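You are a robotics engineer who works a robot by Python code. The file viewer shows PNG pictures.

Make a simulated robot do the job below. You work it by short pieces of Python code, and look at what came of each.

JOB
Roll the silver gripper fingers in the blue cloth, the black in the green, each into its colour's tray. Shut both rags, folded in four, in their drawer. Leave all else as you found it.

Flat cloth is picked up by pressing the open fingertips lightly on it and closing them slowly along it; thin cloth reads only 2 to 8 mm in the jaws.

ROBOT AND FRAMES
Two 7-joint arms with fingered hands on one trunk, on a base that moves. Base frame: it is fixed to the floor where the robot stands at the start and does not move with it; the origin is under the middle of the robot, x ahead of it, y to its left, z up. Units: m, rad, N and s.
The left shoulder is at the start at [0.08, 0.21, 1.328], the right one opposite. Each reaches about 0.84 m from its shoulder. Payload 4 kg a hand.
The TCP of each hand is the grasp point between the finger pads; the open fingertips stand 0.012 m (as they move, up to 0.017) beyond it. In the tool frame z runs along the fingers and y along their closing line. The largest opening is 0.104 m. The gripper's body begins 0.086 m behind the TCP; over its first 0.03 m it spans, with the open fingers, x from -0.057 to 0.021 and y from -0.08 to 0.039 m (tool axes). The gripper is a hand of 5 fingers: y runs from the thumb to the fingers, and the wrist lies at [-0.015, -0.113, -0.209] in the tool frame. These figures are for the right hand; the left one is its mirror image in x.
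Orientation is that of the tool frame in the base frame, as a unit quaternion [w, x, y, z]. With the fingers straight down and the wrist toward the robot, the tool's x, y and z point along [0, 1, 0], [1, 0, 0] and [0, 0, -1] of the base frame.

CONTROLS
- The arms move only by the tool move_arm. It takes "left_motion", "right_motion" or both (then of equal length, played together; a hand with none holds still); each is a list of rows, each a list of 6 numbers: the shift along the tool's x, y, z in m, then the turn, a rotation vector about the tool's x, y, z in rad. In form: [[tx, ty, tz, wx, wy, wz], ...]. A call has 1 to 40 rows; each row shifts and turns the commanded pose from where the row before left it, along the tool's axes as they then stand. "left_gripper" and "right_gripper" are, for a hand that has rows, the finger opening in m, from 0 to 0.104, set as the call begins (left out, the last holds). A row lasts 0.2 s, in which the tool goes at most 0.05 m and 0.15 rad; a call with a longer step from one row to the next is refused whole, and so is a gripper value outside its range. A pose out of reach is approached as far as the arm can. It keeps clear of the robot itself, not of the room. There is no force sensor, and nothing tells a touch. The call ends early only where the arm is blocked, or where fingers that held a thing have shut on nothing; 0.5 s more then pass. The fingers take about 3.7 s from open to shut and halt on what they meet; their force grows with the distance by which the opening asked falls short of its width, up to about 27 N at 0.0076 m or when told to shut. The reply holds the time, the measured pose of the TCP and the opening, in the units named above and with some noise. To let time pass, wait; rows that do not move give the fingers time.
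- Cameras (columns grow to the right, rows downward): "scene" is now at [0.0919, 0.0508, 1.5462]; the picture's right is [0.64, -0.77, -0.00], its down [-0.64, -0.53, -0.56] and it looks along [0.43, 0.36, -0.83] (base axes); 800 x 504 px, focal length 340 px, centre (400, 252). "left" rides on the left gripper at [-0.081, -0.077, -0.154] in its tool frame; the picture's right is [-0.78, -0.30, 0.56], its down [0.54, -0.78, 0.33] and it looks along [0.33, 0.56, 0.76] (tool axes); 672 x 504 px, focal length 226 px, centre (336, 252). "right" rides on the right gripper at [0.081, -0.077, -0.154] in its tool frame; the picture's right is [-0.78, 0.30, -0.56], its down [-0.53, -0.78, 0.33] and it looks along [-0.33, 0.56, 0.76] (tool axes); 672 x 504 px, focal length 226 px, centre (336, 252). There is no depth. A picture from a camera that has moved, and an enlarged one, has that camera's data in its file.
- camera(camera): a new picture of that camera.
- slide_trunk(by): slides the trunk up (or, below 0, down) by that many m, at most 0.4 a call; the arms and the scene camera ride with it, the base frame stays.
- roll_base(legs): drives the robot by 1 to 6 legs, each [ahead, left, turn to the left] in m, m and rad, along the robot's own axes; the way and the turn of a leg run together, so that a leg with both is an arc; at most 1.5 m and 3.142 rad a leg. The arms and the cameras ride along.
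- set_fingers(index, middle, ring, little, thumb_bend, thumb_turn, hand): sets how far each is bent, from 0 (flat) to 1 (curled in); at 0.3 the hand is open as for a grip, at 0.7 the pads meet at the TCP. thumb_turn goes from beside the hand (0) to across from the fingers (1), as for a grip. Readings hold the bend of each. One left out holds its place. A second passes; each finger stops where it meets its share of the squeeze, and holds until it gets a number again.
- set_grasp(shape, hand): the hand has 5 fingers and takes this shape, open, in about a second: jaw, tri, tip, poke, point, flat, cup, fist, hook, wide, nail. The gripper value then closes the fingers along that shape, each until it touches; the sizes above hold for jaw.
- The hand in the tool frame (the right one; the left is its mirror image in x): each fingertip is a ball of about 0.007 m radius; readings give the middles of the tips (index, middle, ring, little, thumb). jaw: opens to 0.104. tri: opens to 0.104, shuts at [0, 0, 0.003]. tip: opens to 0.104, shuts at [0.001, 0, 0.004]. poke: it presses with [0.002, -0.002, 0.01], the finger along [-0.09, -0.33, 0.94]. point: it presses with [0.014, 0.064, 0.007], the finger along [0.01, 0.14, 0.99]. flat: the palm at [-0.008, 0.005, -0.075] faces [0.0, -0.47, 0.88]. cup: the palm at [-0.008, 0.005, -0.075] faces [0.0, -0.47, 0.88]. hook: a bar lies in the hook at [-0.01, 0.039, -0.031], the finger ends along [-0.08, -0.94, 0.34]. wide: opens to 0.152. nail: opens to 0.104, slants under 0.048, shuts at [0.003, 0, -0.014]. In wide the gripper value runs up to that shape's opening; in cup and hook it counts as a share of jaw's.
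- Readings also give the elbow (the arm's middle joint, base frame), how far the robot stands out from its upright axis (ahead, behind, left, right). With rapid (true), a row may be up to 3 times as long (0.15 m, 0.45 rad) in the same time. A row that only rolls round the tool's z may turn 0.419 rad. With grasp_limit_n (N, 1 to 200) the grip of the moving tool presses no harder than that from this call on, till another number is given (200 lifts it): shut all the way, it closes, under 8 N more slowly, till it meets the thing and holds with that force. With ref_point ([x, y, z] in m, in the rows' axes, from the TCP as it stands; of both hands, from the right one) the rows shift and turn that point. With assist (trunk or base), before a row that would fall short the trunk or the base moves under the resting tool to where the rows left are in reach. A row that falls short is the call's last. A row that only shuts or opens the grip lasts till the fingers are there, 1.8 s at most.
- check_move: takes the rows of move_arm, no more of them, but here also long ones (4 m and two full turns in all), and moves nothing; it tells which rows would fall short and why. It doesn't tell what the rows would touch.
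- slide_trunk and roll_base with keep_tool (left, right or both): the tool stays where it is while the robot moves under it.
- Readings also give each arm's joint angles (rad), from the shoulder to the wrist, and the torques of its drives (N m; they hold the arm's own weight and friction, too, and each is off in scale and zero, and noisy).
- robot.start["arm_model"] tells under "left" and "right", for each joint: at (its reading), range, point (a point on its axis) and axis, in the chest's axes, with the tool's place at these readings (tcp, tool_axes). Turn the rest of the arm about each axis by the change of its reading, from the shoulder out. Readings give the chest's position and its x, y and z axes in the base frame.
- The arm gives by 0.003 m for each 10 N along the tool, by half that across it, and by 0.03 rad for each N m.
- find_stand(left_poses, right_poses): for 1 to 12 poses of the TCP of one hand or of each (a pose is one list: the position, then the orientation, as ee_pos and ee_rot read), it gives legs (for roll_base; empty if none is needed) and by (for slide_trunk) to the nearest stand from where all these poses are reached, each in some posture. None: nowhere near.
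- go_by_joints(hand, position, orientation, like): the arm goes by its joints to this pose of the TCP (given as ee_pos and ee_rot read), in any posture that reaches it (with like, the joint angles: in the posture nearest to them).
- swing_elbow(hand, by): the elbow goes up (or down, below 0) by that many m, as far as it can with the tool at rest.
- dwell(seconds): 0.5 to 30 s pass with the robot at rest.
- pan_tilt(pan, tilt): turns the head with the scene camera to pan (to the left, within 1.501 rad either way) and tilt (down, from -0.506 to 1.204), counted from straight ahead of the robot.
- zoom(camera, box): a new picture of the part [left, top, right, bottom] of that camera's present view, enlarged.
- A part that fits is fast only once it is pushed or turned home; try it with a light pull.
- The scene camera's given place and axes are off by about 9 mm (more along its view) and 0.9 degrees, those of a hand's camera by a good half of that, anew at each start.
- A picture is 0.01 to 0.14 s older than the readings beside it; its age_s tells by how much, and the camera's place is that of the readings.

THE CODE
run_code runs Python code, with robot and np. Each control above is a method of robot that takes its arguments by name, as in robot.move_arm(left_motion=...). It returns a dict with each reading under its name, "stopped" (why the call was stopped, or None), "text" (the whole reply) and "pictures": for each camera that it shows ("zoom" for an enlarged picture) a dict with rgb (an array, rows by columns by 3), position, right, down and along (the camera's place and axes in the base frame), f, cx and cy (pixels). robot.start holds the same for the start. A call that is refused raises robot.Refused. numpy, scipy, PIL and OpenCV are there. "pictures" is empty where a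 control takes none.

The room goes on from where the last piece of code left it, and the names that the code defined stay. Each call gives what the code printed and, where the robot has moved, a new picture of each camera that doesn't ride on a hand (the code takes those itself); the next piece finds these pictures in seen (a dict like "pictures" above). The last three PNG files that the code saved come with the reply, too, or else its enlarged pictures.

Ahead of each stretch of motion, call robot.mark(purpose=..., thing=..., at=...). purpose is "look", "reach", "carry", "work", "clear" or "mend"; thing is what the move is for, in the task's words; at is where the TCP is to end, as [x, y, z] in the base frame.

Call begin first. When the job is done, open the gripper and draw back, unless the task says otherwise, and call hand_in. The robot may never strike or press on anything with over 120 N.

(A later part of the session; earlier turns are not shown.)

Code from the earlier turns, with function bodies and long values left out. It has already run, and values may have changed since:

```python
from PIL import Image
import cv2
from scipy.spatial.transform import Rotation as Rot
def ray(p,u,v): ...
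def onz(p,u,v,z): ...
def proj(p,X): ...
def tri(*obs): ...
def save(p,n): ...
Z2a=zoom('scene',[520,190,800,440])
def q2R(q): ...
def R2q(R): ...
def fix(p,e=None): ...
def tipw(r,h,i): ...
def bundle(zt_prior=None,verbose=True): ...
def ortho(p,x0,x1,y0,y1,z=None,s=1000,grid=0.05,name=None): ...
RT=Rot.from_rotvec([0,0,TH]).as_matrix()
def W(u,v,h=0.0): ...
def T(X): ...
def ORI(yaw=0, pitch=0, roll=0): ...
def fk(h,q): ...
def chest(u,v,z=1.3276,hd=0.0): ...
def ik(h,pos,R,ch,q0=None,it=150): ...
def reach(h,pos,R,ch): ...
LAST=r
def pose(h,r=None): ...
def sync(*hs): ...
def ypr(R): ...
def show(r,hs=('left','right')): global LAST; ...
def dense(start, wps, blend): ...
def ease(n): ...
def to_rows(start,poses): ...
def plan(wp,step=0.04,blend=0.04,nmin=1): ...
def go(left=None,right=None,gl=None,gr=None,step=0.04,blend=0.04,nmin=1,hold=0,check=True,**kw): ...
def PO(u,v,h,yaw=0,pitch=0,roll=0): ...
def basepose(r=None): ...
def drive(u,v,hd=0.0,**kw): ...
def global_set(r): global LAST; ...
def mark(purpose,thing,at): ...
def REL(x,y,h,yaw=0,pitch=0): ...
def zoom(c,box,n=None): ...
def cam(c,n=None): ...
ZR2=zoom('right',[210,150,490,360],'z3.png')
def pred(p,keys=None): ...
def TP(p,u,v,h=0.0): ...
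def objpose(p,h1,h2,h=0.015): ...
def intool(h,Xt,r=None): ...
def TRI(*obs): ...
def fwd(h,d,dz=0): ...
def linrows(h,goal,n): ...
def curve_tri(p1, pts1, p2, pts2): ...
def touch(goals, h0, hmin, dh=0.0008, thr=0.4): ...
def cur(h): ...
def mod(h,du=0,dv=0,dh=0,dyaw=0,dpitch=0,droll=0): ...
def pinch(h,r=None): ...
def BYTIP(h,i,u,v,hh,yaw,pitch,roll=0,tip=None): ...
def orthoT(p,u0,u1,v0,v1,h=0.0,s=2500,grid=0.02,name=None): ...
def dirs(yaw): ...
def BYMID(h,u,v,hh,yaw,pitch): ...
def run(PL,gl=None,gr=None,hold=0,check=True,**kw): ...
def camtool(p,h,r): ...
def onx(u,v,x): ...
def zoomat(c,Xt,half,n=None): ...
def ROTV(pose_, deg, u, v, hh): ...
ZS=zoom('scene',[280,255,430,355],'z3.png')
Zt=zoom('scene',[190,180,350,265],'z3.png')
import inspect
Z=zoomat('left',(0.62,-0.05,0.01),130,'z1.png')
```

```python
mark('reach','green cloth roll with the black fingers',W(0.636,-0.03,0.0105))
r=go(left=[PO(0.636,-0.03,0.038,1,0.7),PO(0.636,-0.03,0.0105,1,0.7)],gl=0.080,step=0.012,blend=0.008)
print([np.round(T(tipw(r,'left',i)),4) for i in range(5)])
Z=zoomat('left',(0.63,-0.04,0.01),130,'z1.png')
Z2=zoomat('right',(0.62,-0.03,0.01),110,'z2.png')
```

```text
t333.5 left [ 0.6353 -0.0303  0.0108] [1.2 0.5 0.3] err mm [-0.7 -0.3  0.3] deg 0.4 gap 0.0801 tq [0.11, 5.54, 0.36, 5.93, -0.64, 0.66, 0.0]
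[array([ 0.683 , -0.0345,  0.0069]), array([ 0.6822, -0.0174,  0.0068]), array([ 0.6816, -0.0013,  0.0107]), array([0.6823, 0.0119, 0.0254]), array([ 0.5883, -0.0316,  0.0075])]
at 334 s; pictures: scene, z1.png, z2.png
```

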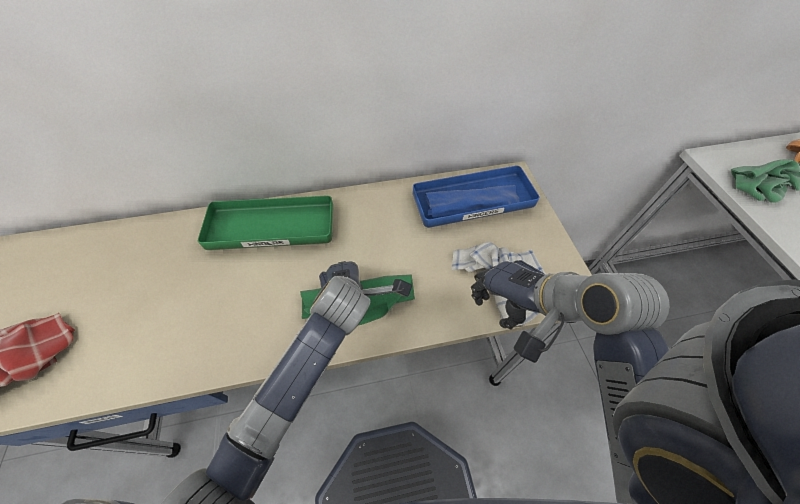

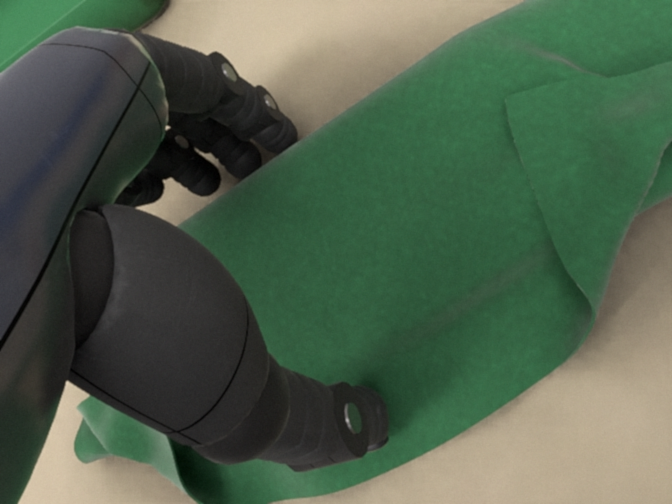

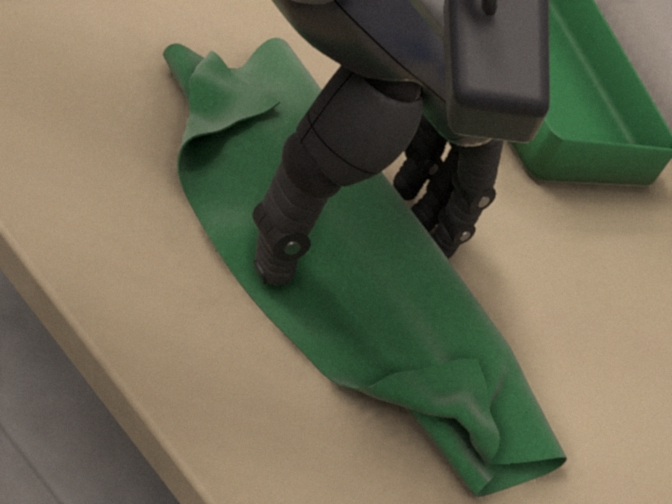

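```python
mark('reach','green cloth roll with the black fingers',W(0.634,-0.03,0.0105))
r=run({'left':linrows('left',PO(0.633,-0.03,0.0105,1,0.7),8)},gl=0.0,hold=4,grasp_limit_n=20)
print([np.round(T(tipw(r,'left',i)),4) for i in range(5)], r['left_bend'])
Z=zoomat('left',(0.63,-0.04,0.01),130,'z1.png')
Z2=zoomat('right',(0.62,-0.03,0.01),110,'z2.png')
```

```text
t339.4 left [ 0.632  -0.031   0.0116] [1.1 0.7 0.3] err mm [-1.  -1.   1.1] deg 0.3 gap 0.0115 tq [0.18, 4.46, 0.53, 4.64, -0.44, 0.19, -0.04]
[array([ 0.6421, -0.0316,  0.0063]), array([ 0.6398, -0.017 ,  0.0048]), array([ 0.6375, -0.004 ,  0.0118]), array([0.6334, 0.0114, 0.0235]), array([ 0.5892, -0.0369,  0.0074])] [0.64, 0.66, 0.71, 0.72, 0.55, 0.97]
at 340 s; pictures: scene, z1.png, z2.png
```

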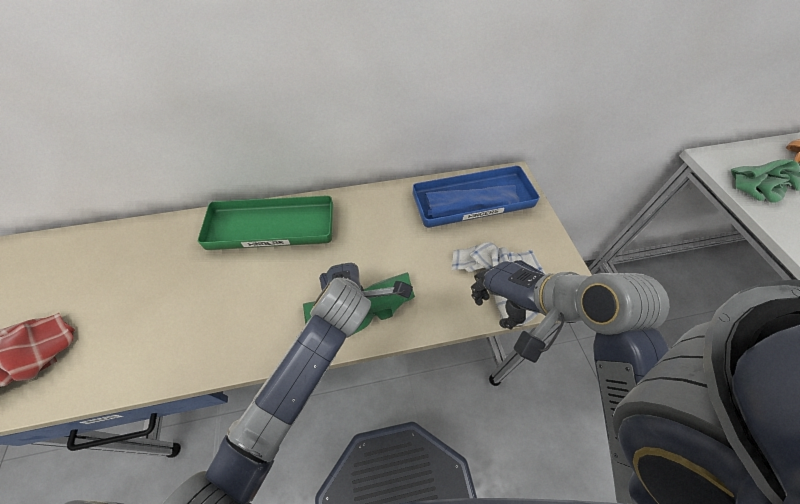

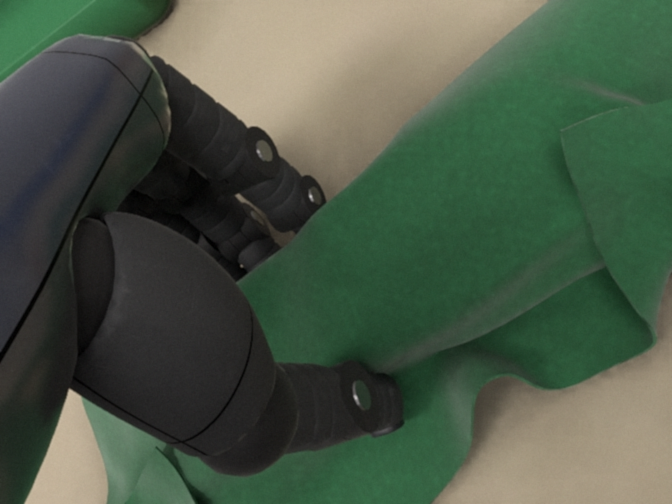

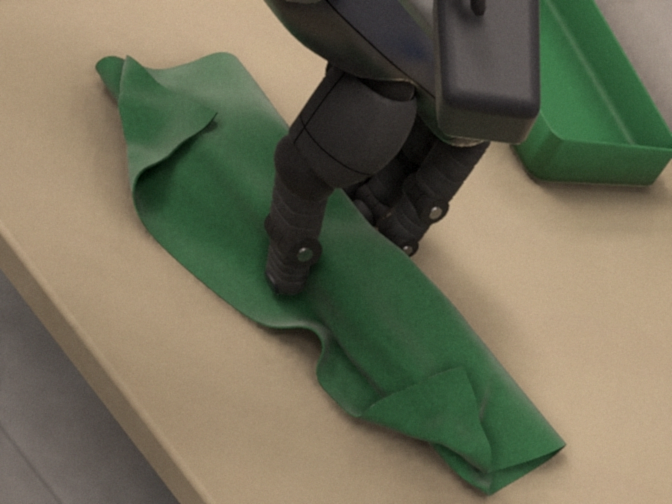

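```python
mark('carry','green cloth roll with the black fingers',W(0.877,0.149,0.014))
r=go(left=[PO(0.633,-0.03,0.03,1,0.7),PO(0.64,-0.02,0.12,1,5)],step=0.015,blend=0.01)
print([np.round(T(tipw(r,'left',i)),4) for i in range(5)], r['left_bend'])
Z=cam('left','z1.png')
Z2=zoomat('right',(0.62,-0.02,0.10),170,'z2.png')
Z3=zoomat('scene',(0.62,-0.02,0.10),110,'z3.png')
```

```text
t342.4 left [ 0.6393 -0.0214  0.1203] [0.8 4.9 0.3] err mm [-0.7 -1.4  0.3] deg 0.4 gap 0.0088 tq [0.02, 6.77, 0.5, 5.73, -0.69, 1.01, 0.04]
[array([ 0.6498, -0.0284,  0.116 ]), array([ 0.6468, -0.0061,  0.1125]), array([0.6448, 0.0056, 0.121 ]), array([0.64  , 0.0211, 0.1324]), array([ 0.5965, -0.0275,  0.1131])] [0.64, 0.66, 0.71, 0.72, 0.55, 0.97]
at 343 s; pictures: scene, z1.png, z2.png, z3.png
```

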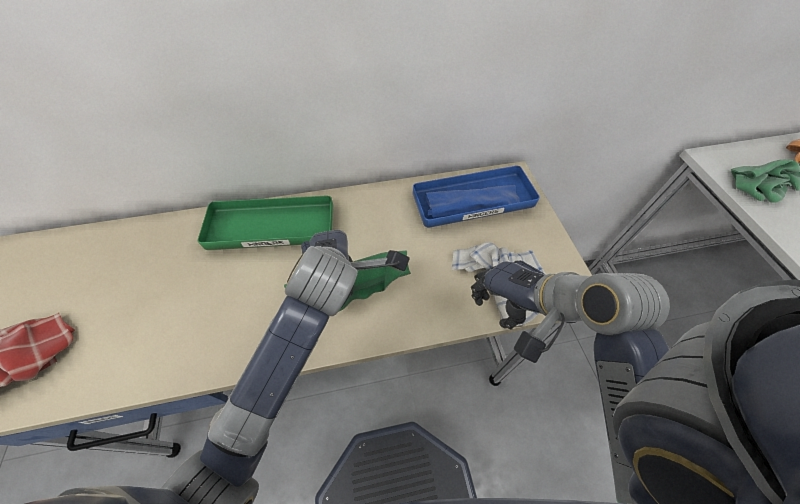

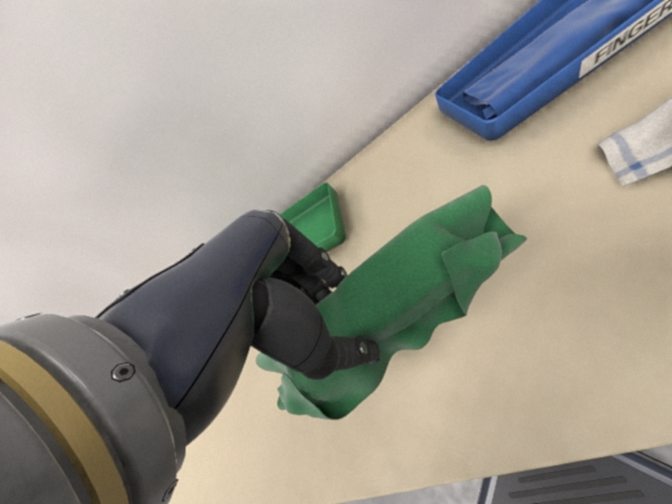

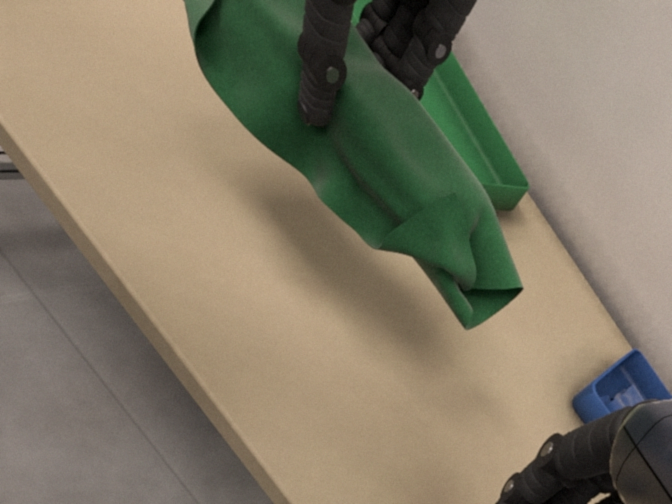

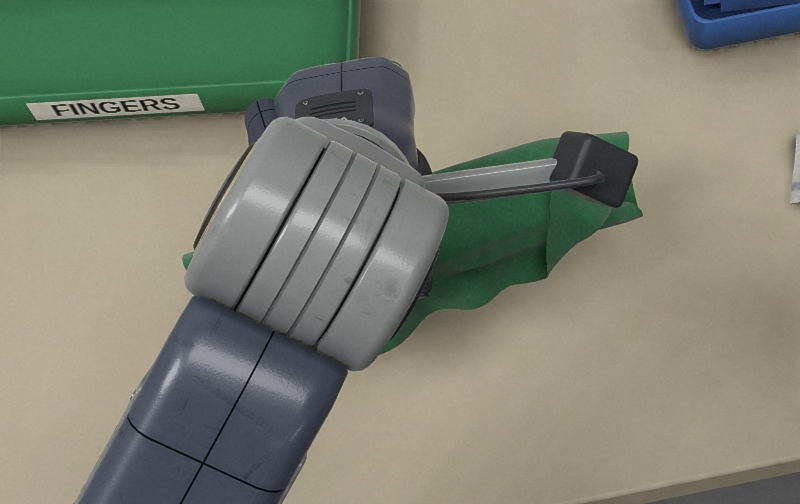

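```python
Rc=cam('right','r.png')
for px in [(343,275),(420,215),(486,185)]: print('far',TP(Z,*px,0.128))
for px in [(378,338),(440,292),(525,238),(256,357),(280,408),(340,419)]: print('near',TP(Z,*px,0.115))
print('corner far',TRI((Z,486,185),(Z2,522,288),(Z3,628,132)))
print('corner near',TRI((Z,525,238),(Z2,467,328),(Z3,642,216)))
print('tail r',TRI((Z,465,314),(Z2,380,249),(Z3,546,278)))
o=orthoT(Z,0.52,0.72,-0.2,0.16,h=0.118,s=2200,grid=0.02,name='o.png')
```

```text
far [ 0.6523 -0.0308  0.128 ]
far [ 0.6613 -0.106   0.128 ]
far [ 0.6528 -0.1491  0.128 ]
near [ 0.5988 -0.0361  0.115 ]
near [ 0.6085 -0.0889  0.115 ]
near [ 0.6147 -0.1462  0.115 ]
near [0.6326 0.0964 0.115 ]
near [0.5816 0.0674 0.115 ]
near [0.5612 0.0105 0.115 ]
corner far (array([ 0.6626, -0.1531,  0.1145]), [[-1.1, 0.2], [0.7, -0.1], [0.7, 1.2]])
corner near (array([ 0.625 , -0.1536,  0.0881]), [[-0.0, 0.7], [-1.2, -0.2], [0.9, -1.8]])
tail r (array([ 0.5954, -0.094 ,  0.0929]), [[0.1, -0.2], [-2.5, -0.3], [0.8, -2.0]])
at 343 s; pictures: r.png, o.png
```

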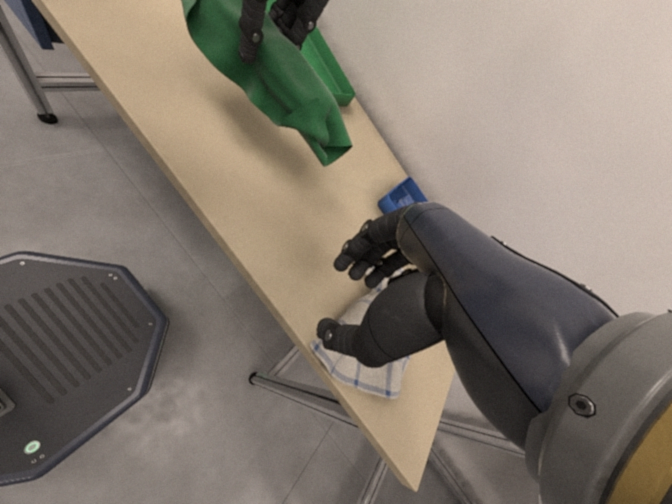

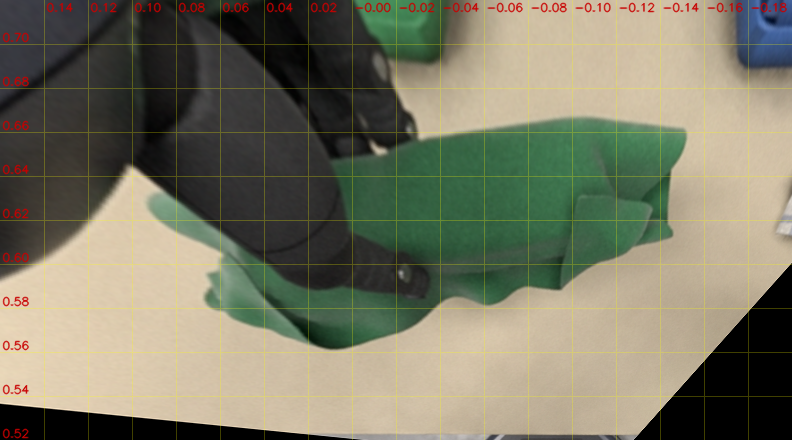

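```python
GC=np.array([0.8768,0.1488]); gy=-7.7; ga,gb=dirs(gy)
def GT(x,h,p,y=0.003):
    c=GC+ga*x+gb*y
    ax=RT@np.array([gb[0],gb[1],0.])
    return (W(c[0],c[1],h),Rot.from_rotvec(-ax*np.radians(p)).as_matrix()@ORI(-14.5,0.7))
print(ypr(GT(0,0,40)[1]))
mark('carry','green cloth roll with the black fingers',GT(0.011,0.014,0)[0])
r=go(left=[GT(0.04,0.125,38),GT(0.06,0.085,40),GT(0.06,0.060,40)],step=0.03,blend=0.03)
print([np.round(T(tipw(r,'left',i)),4) for i in range(5)], r['left_bend'])
Z=cam('left','z1.png')
Z3=zoomat('scene',(0.89,0.149,0.03),100,'z3.png')
Z2=zoomat('right',(0.89,0.149,0.03),80,'z2.png')
```

```text
[-12.9  40.5   4.4]
t346.5 left [0.9361 0.1423 0.0604] [-13.   40.4   4.4] err mm [-0.6 -1.4  0.4] deg 0.1 gap 0.0088 tq [-0.29, 13.5, 3.29, 5.08, 0.09, 1.67, 0.06]
[array([0.9451, 0.1327, 0.0624]), array([0.9501, 0.1547, 0.0597]), array([0.9458, 0.1679, 0.0661]), array([0.9398, 0.1841, 0.0741]), array([0.9056, 0.1461, 0.0292])] [0.63, 0.66, 0.71, 0.71, 0.55, 0.97]
at 348 s; pictures: scene, z1.png, z3.png, z2.png
```

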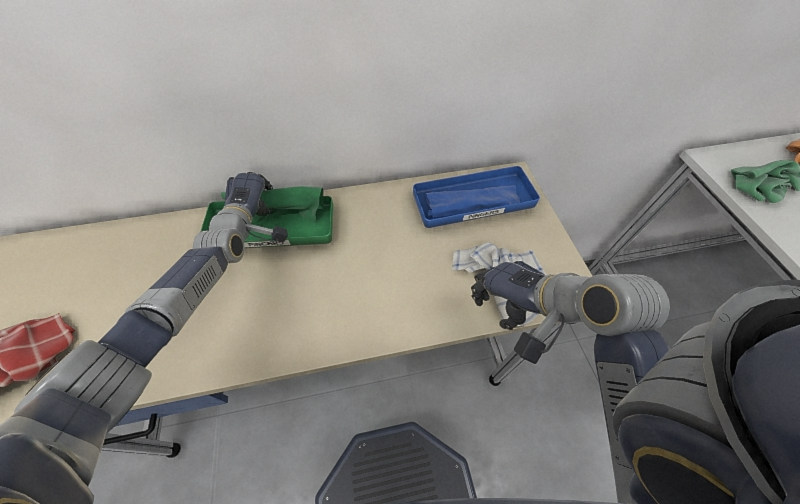

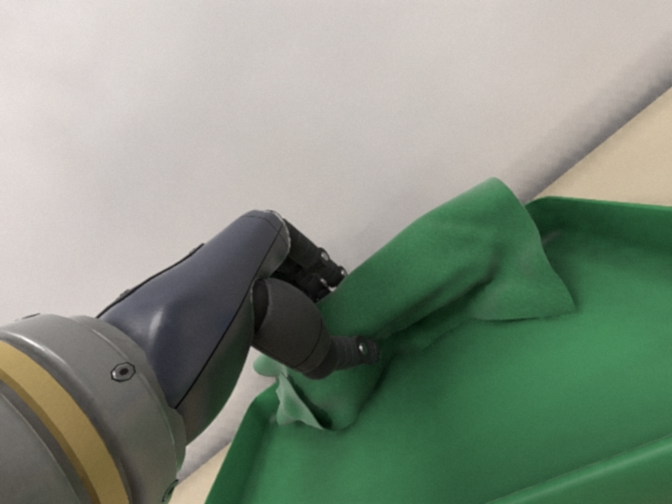

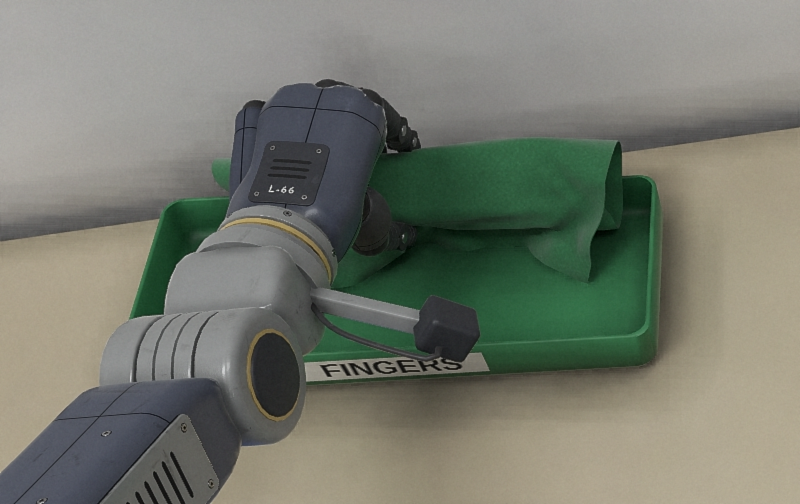

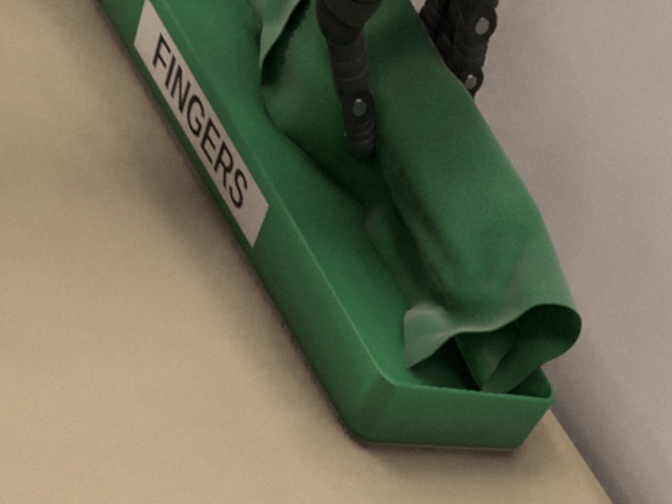

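```python
r=go(left=[GT(0.024,0.050,36),GT(0.010,0.031,16),GT(0.008,0.019,3),GT(0.008,0.0148,0)],step=0.012,blend=0.01)
print([np.round(T(tipw(r,'left',i)),4) for i in range(5)], r['left_bend'])
Z=cam('left','z1.png')
Z3=zoomat('scene',(0.88,0.149,0.03),100,'z3.png')
Z2=zoomat('right',(0.88,0.149,0.03),80,'z2.png')
```

```text
t357.6 left [0.885  0.1495 0.0157] [-14.5   0.6   0.3] err mm [-0.2 -1.2  0.9] deg 0.3 gap 0.0088 tq [0.2, 13.95, 1.73, 4.61, 0.02, 0.76, -0.05]
[array([0.8929, 0.14  , 0.0107]), array([0.8957, 0.1624, 0.0073]), array([0.8969, 0.1748, 0.0162]), array([0.8978, 0.19  , 0.0276]), array([0.8417, 0.155 , 0.0116])] [0.63, 0.66, 0.71, 0.72, 0.55, 0.97]
at 359 s; pictures: scene, z1.png, z3.png, z2.png
```

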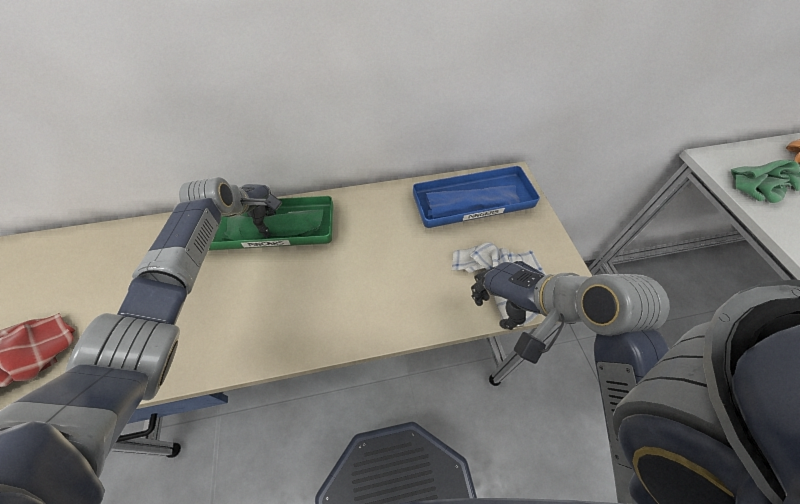

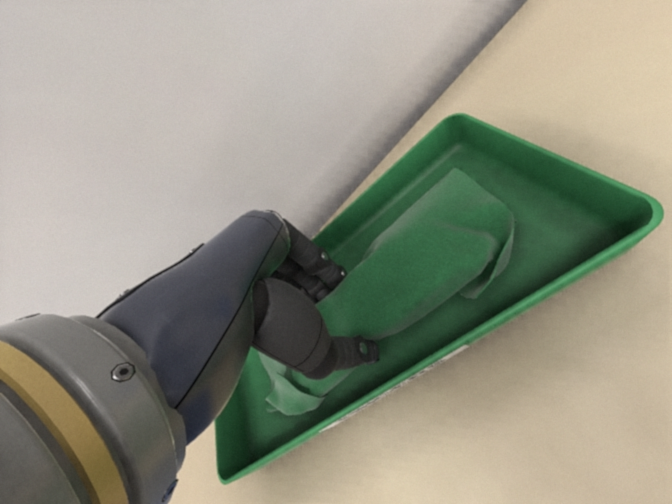

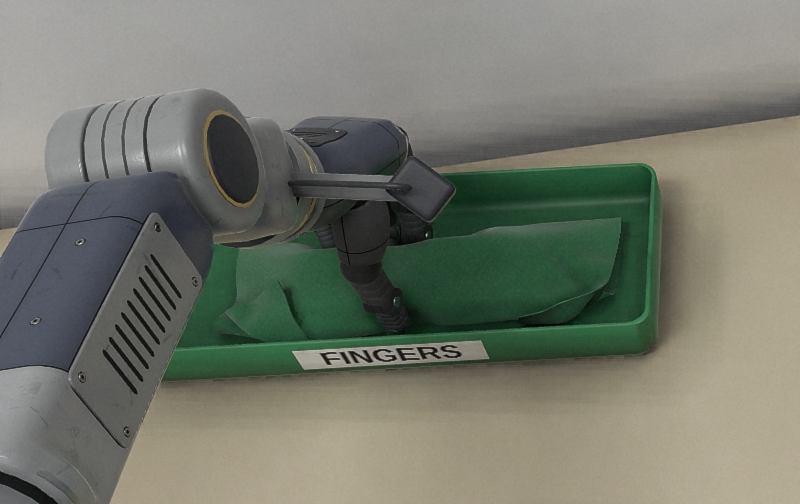

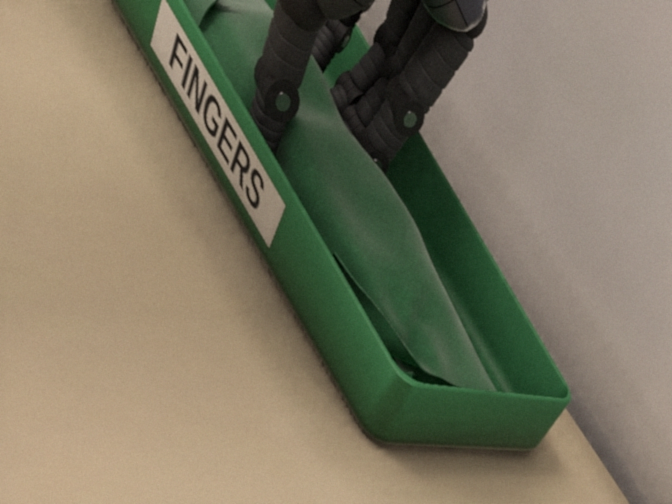

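```python
mark('clear','green cloth roll with the black fingers',GT(-0.03,0.12,5)[0])
r=robot.set_fingers(hand='left',index=0.56,middle=0.56,ring=0.57,little=0.57,thumb_bend=0.47); show(r,('left',))
print([np.round(T(tipw(r,'left',i)),4) for i in range(5)], r['left_bend'])
r=go(left=[GT(0.008,0.05,0),GT(0.0,0.085,2)],step=0.02,blend=0.01)
Z=cam('left','z1.png')
Z3=zoomat('scene',(0.88,0.149,0.03),100,'z3.png')
Z2=zoomat('right',(0.88,0.149,0.03),80,'z2.png')
```

```text
t360.7 left [0.8848 0.15   0.015 ] [-14.5   0.6   0.3] err mm [-0.3 -0.7  0.2] deg 0.3 gap 0.0437 tq [-0.29, 14.41, 1.62, 5.45, 0.14, 0.93, 0.04]
[array([0.9025, 0.1396, 0.0073]), array([0.9117, 0.1544, 0.0105]), array([0.9161, 0.1699, 0.0158]), array([0.9204, 0.1852, 0.027 ]), array([0.8478, 0.1636, 0.0126])] [0.55, 0.56, 0.56, 0.57, 0.52, 1.0]
t362.4 left [0.8765 0.1506 0.0852] [-14.5   2.6   0.5] err mm [-0.7 -1.1  0.2] deg 0.3 gap 0.0469 tq [-0.2, 13.78, 2.32, 5.09, 0.14, 0.82, -0.02]
at 362 s; pictures: scene, z1.png, z3.png, z2.png
```

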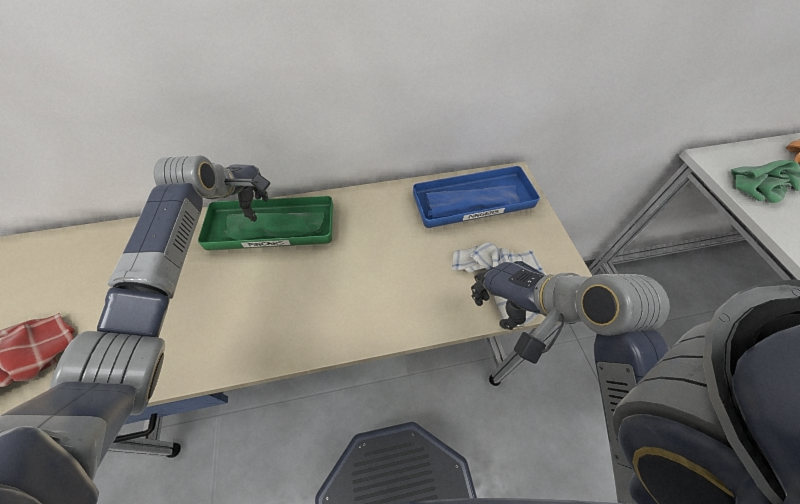

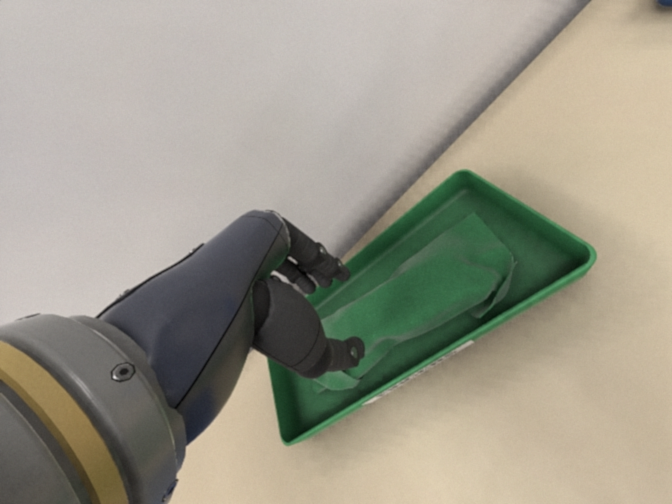

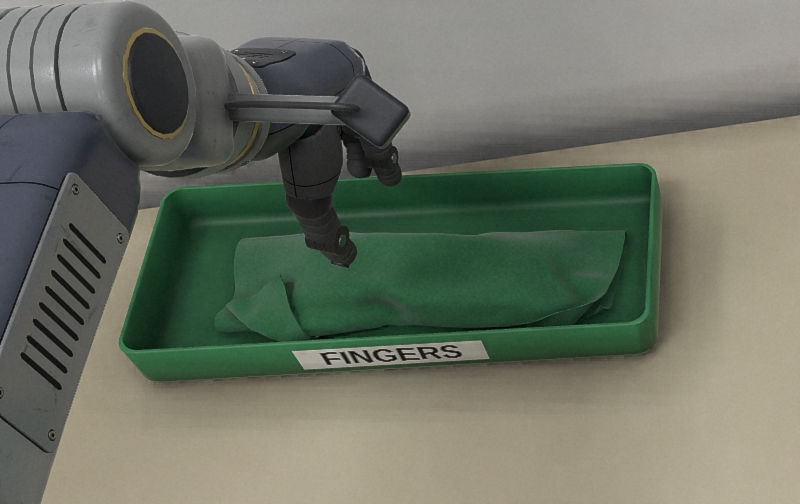

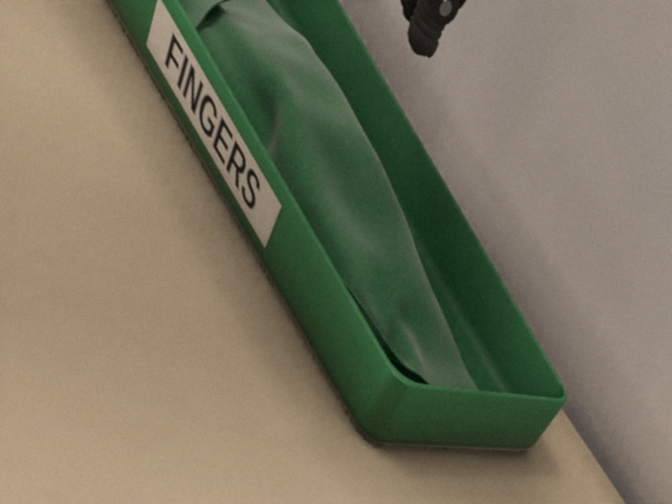

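```python
Z3=zoomat('scene',(0.62,-0.37,0.0),70,'z3.png')
Z2=zoomat('right',(0.6,-0.36,0.0),130,'z2.png')
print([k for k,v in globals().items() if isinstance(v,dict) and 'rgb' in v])
print(LAST['left_joint angles'] if 'left_joint angles' in LAST else LAST.keys())
for h in ('left','right'):
    print(h,[j['range'] for j in robot.start['arm_model'][h]['joints']] if 'joints' in robot.start['arm_model'][h] else robot.start['arm_model'][h])
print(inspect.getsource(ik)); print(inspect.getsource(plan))
```

```text
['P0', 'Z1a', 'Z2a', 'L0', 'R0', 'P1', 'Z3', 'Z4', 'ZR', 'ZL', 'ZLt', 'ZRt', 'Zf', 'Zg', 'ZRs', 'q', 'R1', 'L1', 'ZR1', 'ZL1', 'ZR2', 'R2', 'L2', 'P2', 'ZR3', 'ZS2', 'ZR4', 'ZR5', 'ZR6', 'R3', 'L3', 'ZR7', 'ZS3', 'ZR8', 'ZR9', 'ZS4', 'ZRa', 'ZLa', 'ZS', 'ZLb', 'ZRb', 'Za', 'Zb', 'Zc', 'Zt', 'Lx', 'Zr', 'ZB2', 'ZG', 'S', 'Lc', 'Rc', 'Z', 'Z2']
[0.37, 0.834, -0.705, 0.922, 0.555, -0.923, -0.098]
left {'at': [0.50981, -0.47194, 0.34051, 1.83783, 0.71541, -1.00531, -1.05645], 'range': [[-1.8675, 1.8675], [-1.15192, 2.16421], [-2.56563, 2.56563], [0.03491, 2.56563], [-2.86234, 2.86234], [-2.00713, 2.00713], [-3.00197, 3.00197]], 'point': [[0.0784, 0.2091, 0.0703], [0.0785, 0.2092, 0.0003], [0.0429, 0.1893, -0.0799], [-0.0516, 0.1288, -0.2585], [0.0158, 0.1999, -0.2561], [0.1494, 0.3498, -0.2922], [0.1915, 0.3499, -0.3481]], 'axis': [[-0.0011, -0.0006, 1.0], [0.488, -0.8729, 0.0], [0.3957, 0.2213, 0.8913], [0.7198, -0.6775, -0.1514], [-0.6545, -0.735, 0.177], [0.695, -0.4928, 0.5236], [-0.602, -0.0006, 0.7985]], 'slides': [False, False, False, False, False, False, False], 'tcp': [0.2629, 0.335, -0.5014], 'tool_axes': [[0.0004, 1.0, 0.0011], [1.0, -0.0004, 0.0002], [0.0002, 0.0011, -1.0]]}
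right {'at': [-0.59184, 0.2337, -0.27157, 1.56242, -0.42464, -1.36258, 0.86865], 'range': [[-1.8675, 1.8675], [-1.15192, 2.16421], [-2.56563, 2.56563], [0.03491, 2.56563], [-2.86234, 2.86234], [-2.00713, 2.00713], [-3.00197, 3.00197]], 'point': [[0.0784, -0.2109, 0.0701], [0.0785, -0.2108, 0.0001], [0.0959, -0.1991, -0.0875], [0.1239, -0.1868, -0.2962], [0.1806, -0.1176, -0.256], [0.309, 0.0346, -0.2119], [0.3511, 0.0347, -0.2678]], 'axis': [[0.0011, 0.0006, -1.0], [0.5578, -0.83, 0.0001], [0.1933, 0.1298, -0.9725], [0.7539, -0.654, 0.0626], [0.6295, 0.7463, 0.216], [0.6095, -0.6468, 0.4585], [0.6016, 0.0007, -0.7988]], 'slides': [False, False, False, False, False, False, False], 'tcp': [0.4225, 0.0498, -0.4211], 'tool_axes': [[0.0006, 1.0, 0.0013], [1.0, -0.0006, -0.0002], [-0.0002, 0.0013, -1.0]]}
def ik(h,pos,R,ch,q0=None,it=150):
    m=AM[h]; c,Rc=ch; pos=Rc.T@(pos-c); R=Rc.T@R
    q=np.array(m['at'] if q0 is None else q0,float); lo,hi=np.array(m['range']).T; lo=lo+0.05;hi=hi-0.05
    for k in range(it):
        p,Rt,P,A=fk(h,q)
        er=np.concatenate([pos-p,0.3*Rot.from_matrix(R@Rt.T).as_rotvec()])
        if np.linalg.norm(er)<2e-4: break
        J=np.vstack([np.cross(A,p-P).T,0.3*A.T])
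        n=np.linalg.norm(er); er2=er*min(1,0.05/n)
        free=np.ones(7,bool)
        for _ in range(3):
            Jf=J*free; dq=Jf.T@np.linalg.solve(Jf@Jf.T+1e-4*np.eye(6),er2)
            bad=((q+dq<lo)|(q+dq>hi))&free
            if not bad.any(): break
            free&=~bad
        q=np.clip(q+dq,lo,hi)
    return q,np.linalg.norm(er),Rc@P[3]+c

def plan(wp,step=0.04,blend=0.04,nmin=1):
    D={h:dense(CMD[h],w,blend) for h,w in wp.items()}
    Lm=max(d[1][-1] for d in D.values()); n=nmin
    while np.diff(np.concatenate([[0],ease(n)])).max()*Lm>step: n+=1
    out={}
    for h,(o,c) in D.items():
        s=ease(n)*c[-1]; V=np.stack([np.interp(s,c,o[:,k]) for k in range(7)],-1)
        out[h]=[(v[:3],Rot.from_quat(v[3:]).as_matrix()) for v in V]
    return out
at 362 s; pictures: z3.png, z2.png
```

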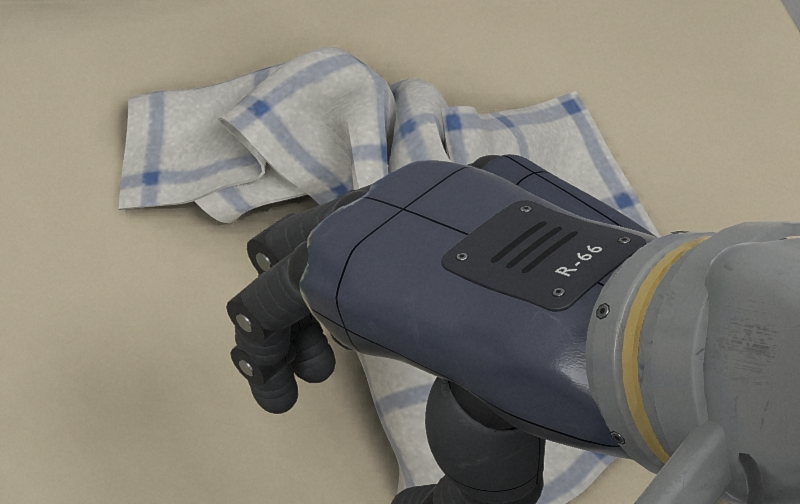

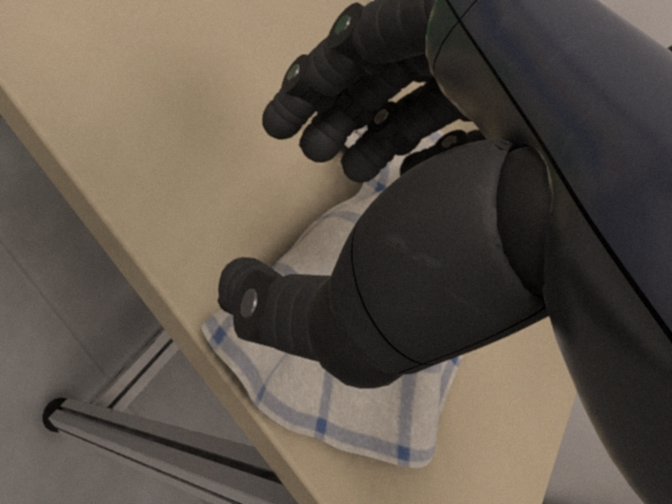

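```python
names=[k for k,v in globals().items() if isinstance(v,dict) and 'rgb' in v and 'cam' in v]
for tag,X in (('white',(0.62,-0.37,0)),('red',(0.63,0.66,0)),('drawer',(0.5,0.45,-0.08))):
    out=[]
    for k in names:
        p=globals()[k]
        try:
            q_=fix(p); uv=proj(q_,W(*X)); H,Wd=p['rgb'].shape[:2]
            d=(W(*X)-np.array(q_['position']))@np.array(q_['along'])
            if d>0 and 0<uv[0]<Wd and 0<uv[1]<H: out.append((k,p['cam'],int(p['f']/d)))
        except Exception as e: print(k,e)
    print(tag,out)
```

```text
white [('P0', 'scene', 487), ('Z2a', 'scene', 982), ('R0', 'right', 482), ('P1', 'scene', 367), ('Z3', 'scene', 2476), ('R1', 'right', 666), ('ZR2', 'right', 1599), ('R2', 'right', 713), ('P2', 'scene', 429), ('R3', 'right', 560), ('ZR7', 'right', 2559), ('ZR8', 'right', 2655), ('S', 'scene', 433), ('Rc', 'right', 618), ('Z2', 'right', 1596)]
red [('P0', 'scene', 335), ('Z1a', 'scene', 805), ('L0', 'left', 498), ('L1', 'left', 482), ('L2', 'left', 580), ('P2', 'scene', 461), ('ZLa', 'left', 794), ('Lx', 'left', 681), ('S', 'scene', 506), ('Lc', 'left', 484)]
drawer [('P0', 'scene', 356), ('Z1a', 'scene', 855), ('L0', 'left', 591), ('P1', 'scene', 500), ('ZLt', 'left', 1420), ('L1', 'left', 506), ('L2', 'left', 643), ('P2', 'scene', 456), ('ZLa', 'left', 831), ('Lx', 'left', 780), ('S', 'scene', 491), ('Lc', 'left', 594)]
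at 362 s; pictures: none, as the robot has not moved
```

```python
def crop(k,X,half,size=520):
    p=globals()[k]; q_=fix(p); uv=proj(q_,W(*X)); d=(W(*X)-np.array(q_['position']))@np.array(q_['along']); hp=half*p['f']/d
    M=np.array([[size/(2*hp),0,size/2-uv[0]*size/(2*hp)],[0,size/(2*hp),size/2-uv[1]*size/(2*hp)]])
    im=cv2.warpAffine(np.ascontiguousarray(p['rgb']),M,(size,size),flags=cv2.INTER_CUBIC)
    cv2.putText(im,k,(5,15),cv2.FONT_HERSHEY_SIMPLEX,0.5,(255,0,0),1); return im
X=(0.62,-0.37,0)
Image.fromarray(np.vstack([np.hstack([crop(k,X,0.17) for k in ('Z2a','P2','R0')]),np.hstack([crop(k,X,0.17) for k in ('R1','R2','ZR2')])])).save('a.png')
X=(0.63,0.66,0)
Image.fromarray(np.vstack([np.hstack([crop(k,X,0.17) for k in ('Z1a','P2','L0')]),np.hstack([crop(k,X,0.17) for k in ('L2','ZLa','Lx')])])).save('b.png')
```

```text
at 362 s; pictures: a.png, b.png
```

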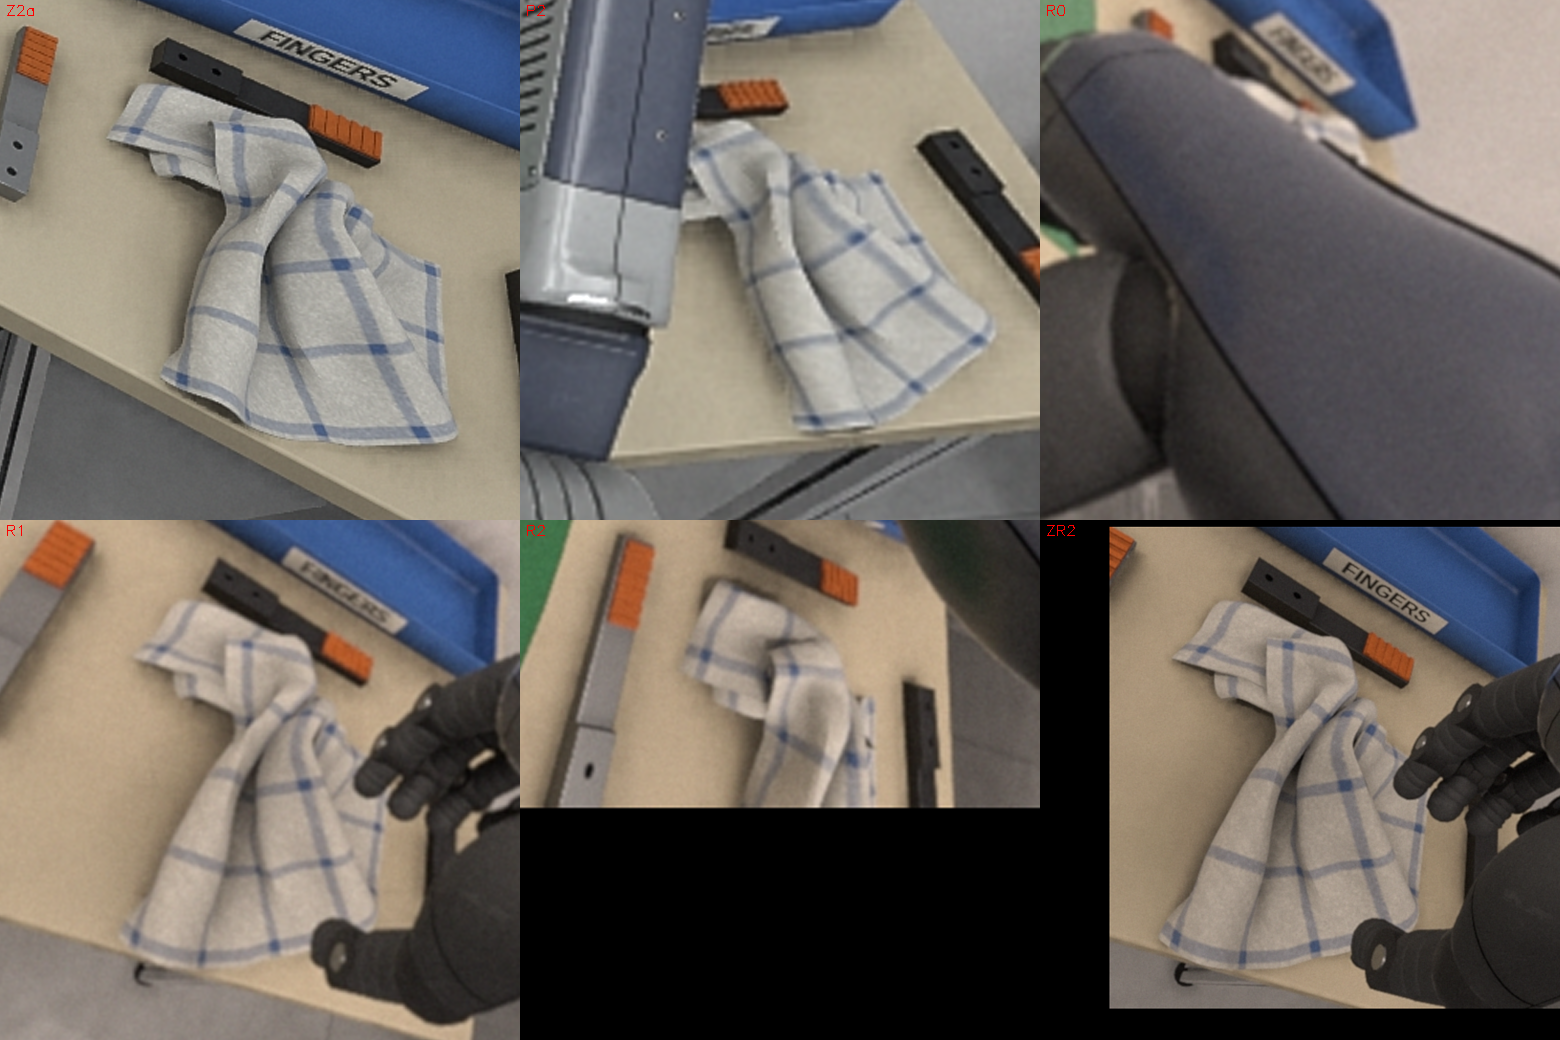

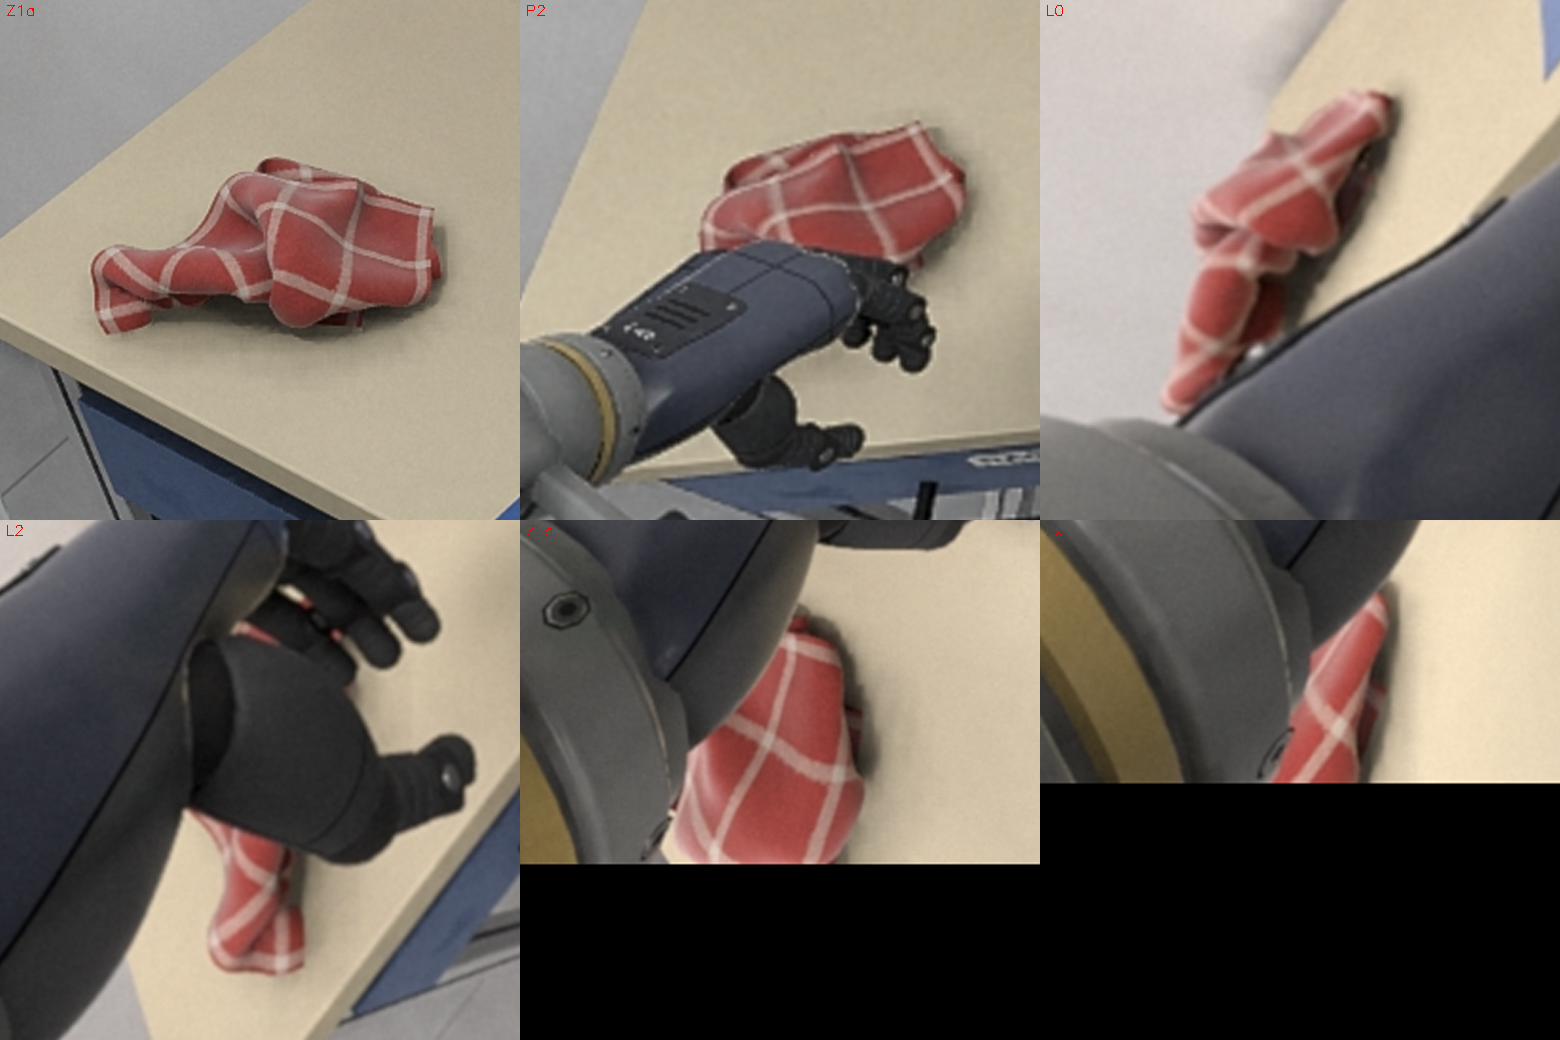

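```python
a=orthoT(Z2a,0.48,0.78,-0.52,-0.22,h=0.004,s=2600,grid=0.02)
b=orthoT(ZR2,0.48,0.78,-0.52,-0.22,h=0.004,s=2600,grid=0.02)
Image.fromarray(np.hstack([a,b])).save('a.png')
c=orthoT(Z3,0.48,0.78,-0.52,-0.22,h=0.004,s=2600,grid=0.02)
d=orthoT(Z2,0.48,0.78,-0.52,-0.22,h=0.004,s=2600,grid=0.02)
Image.fromarray(np.hstack([c,d])).save('b.png')
```

```text
at 362 s; pictures: a.png, b.png
```

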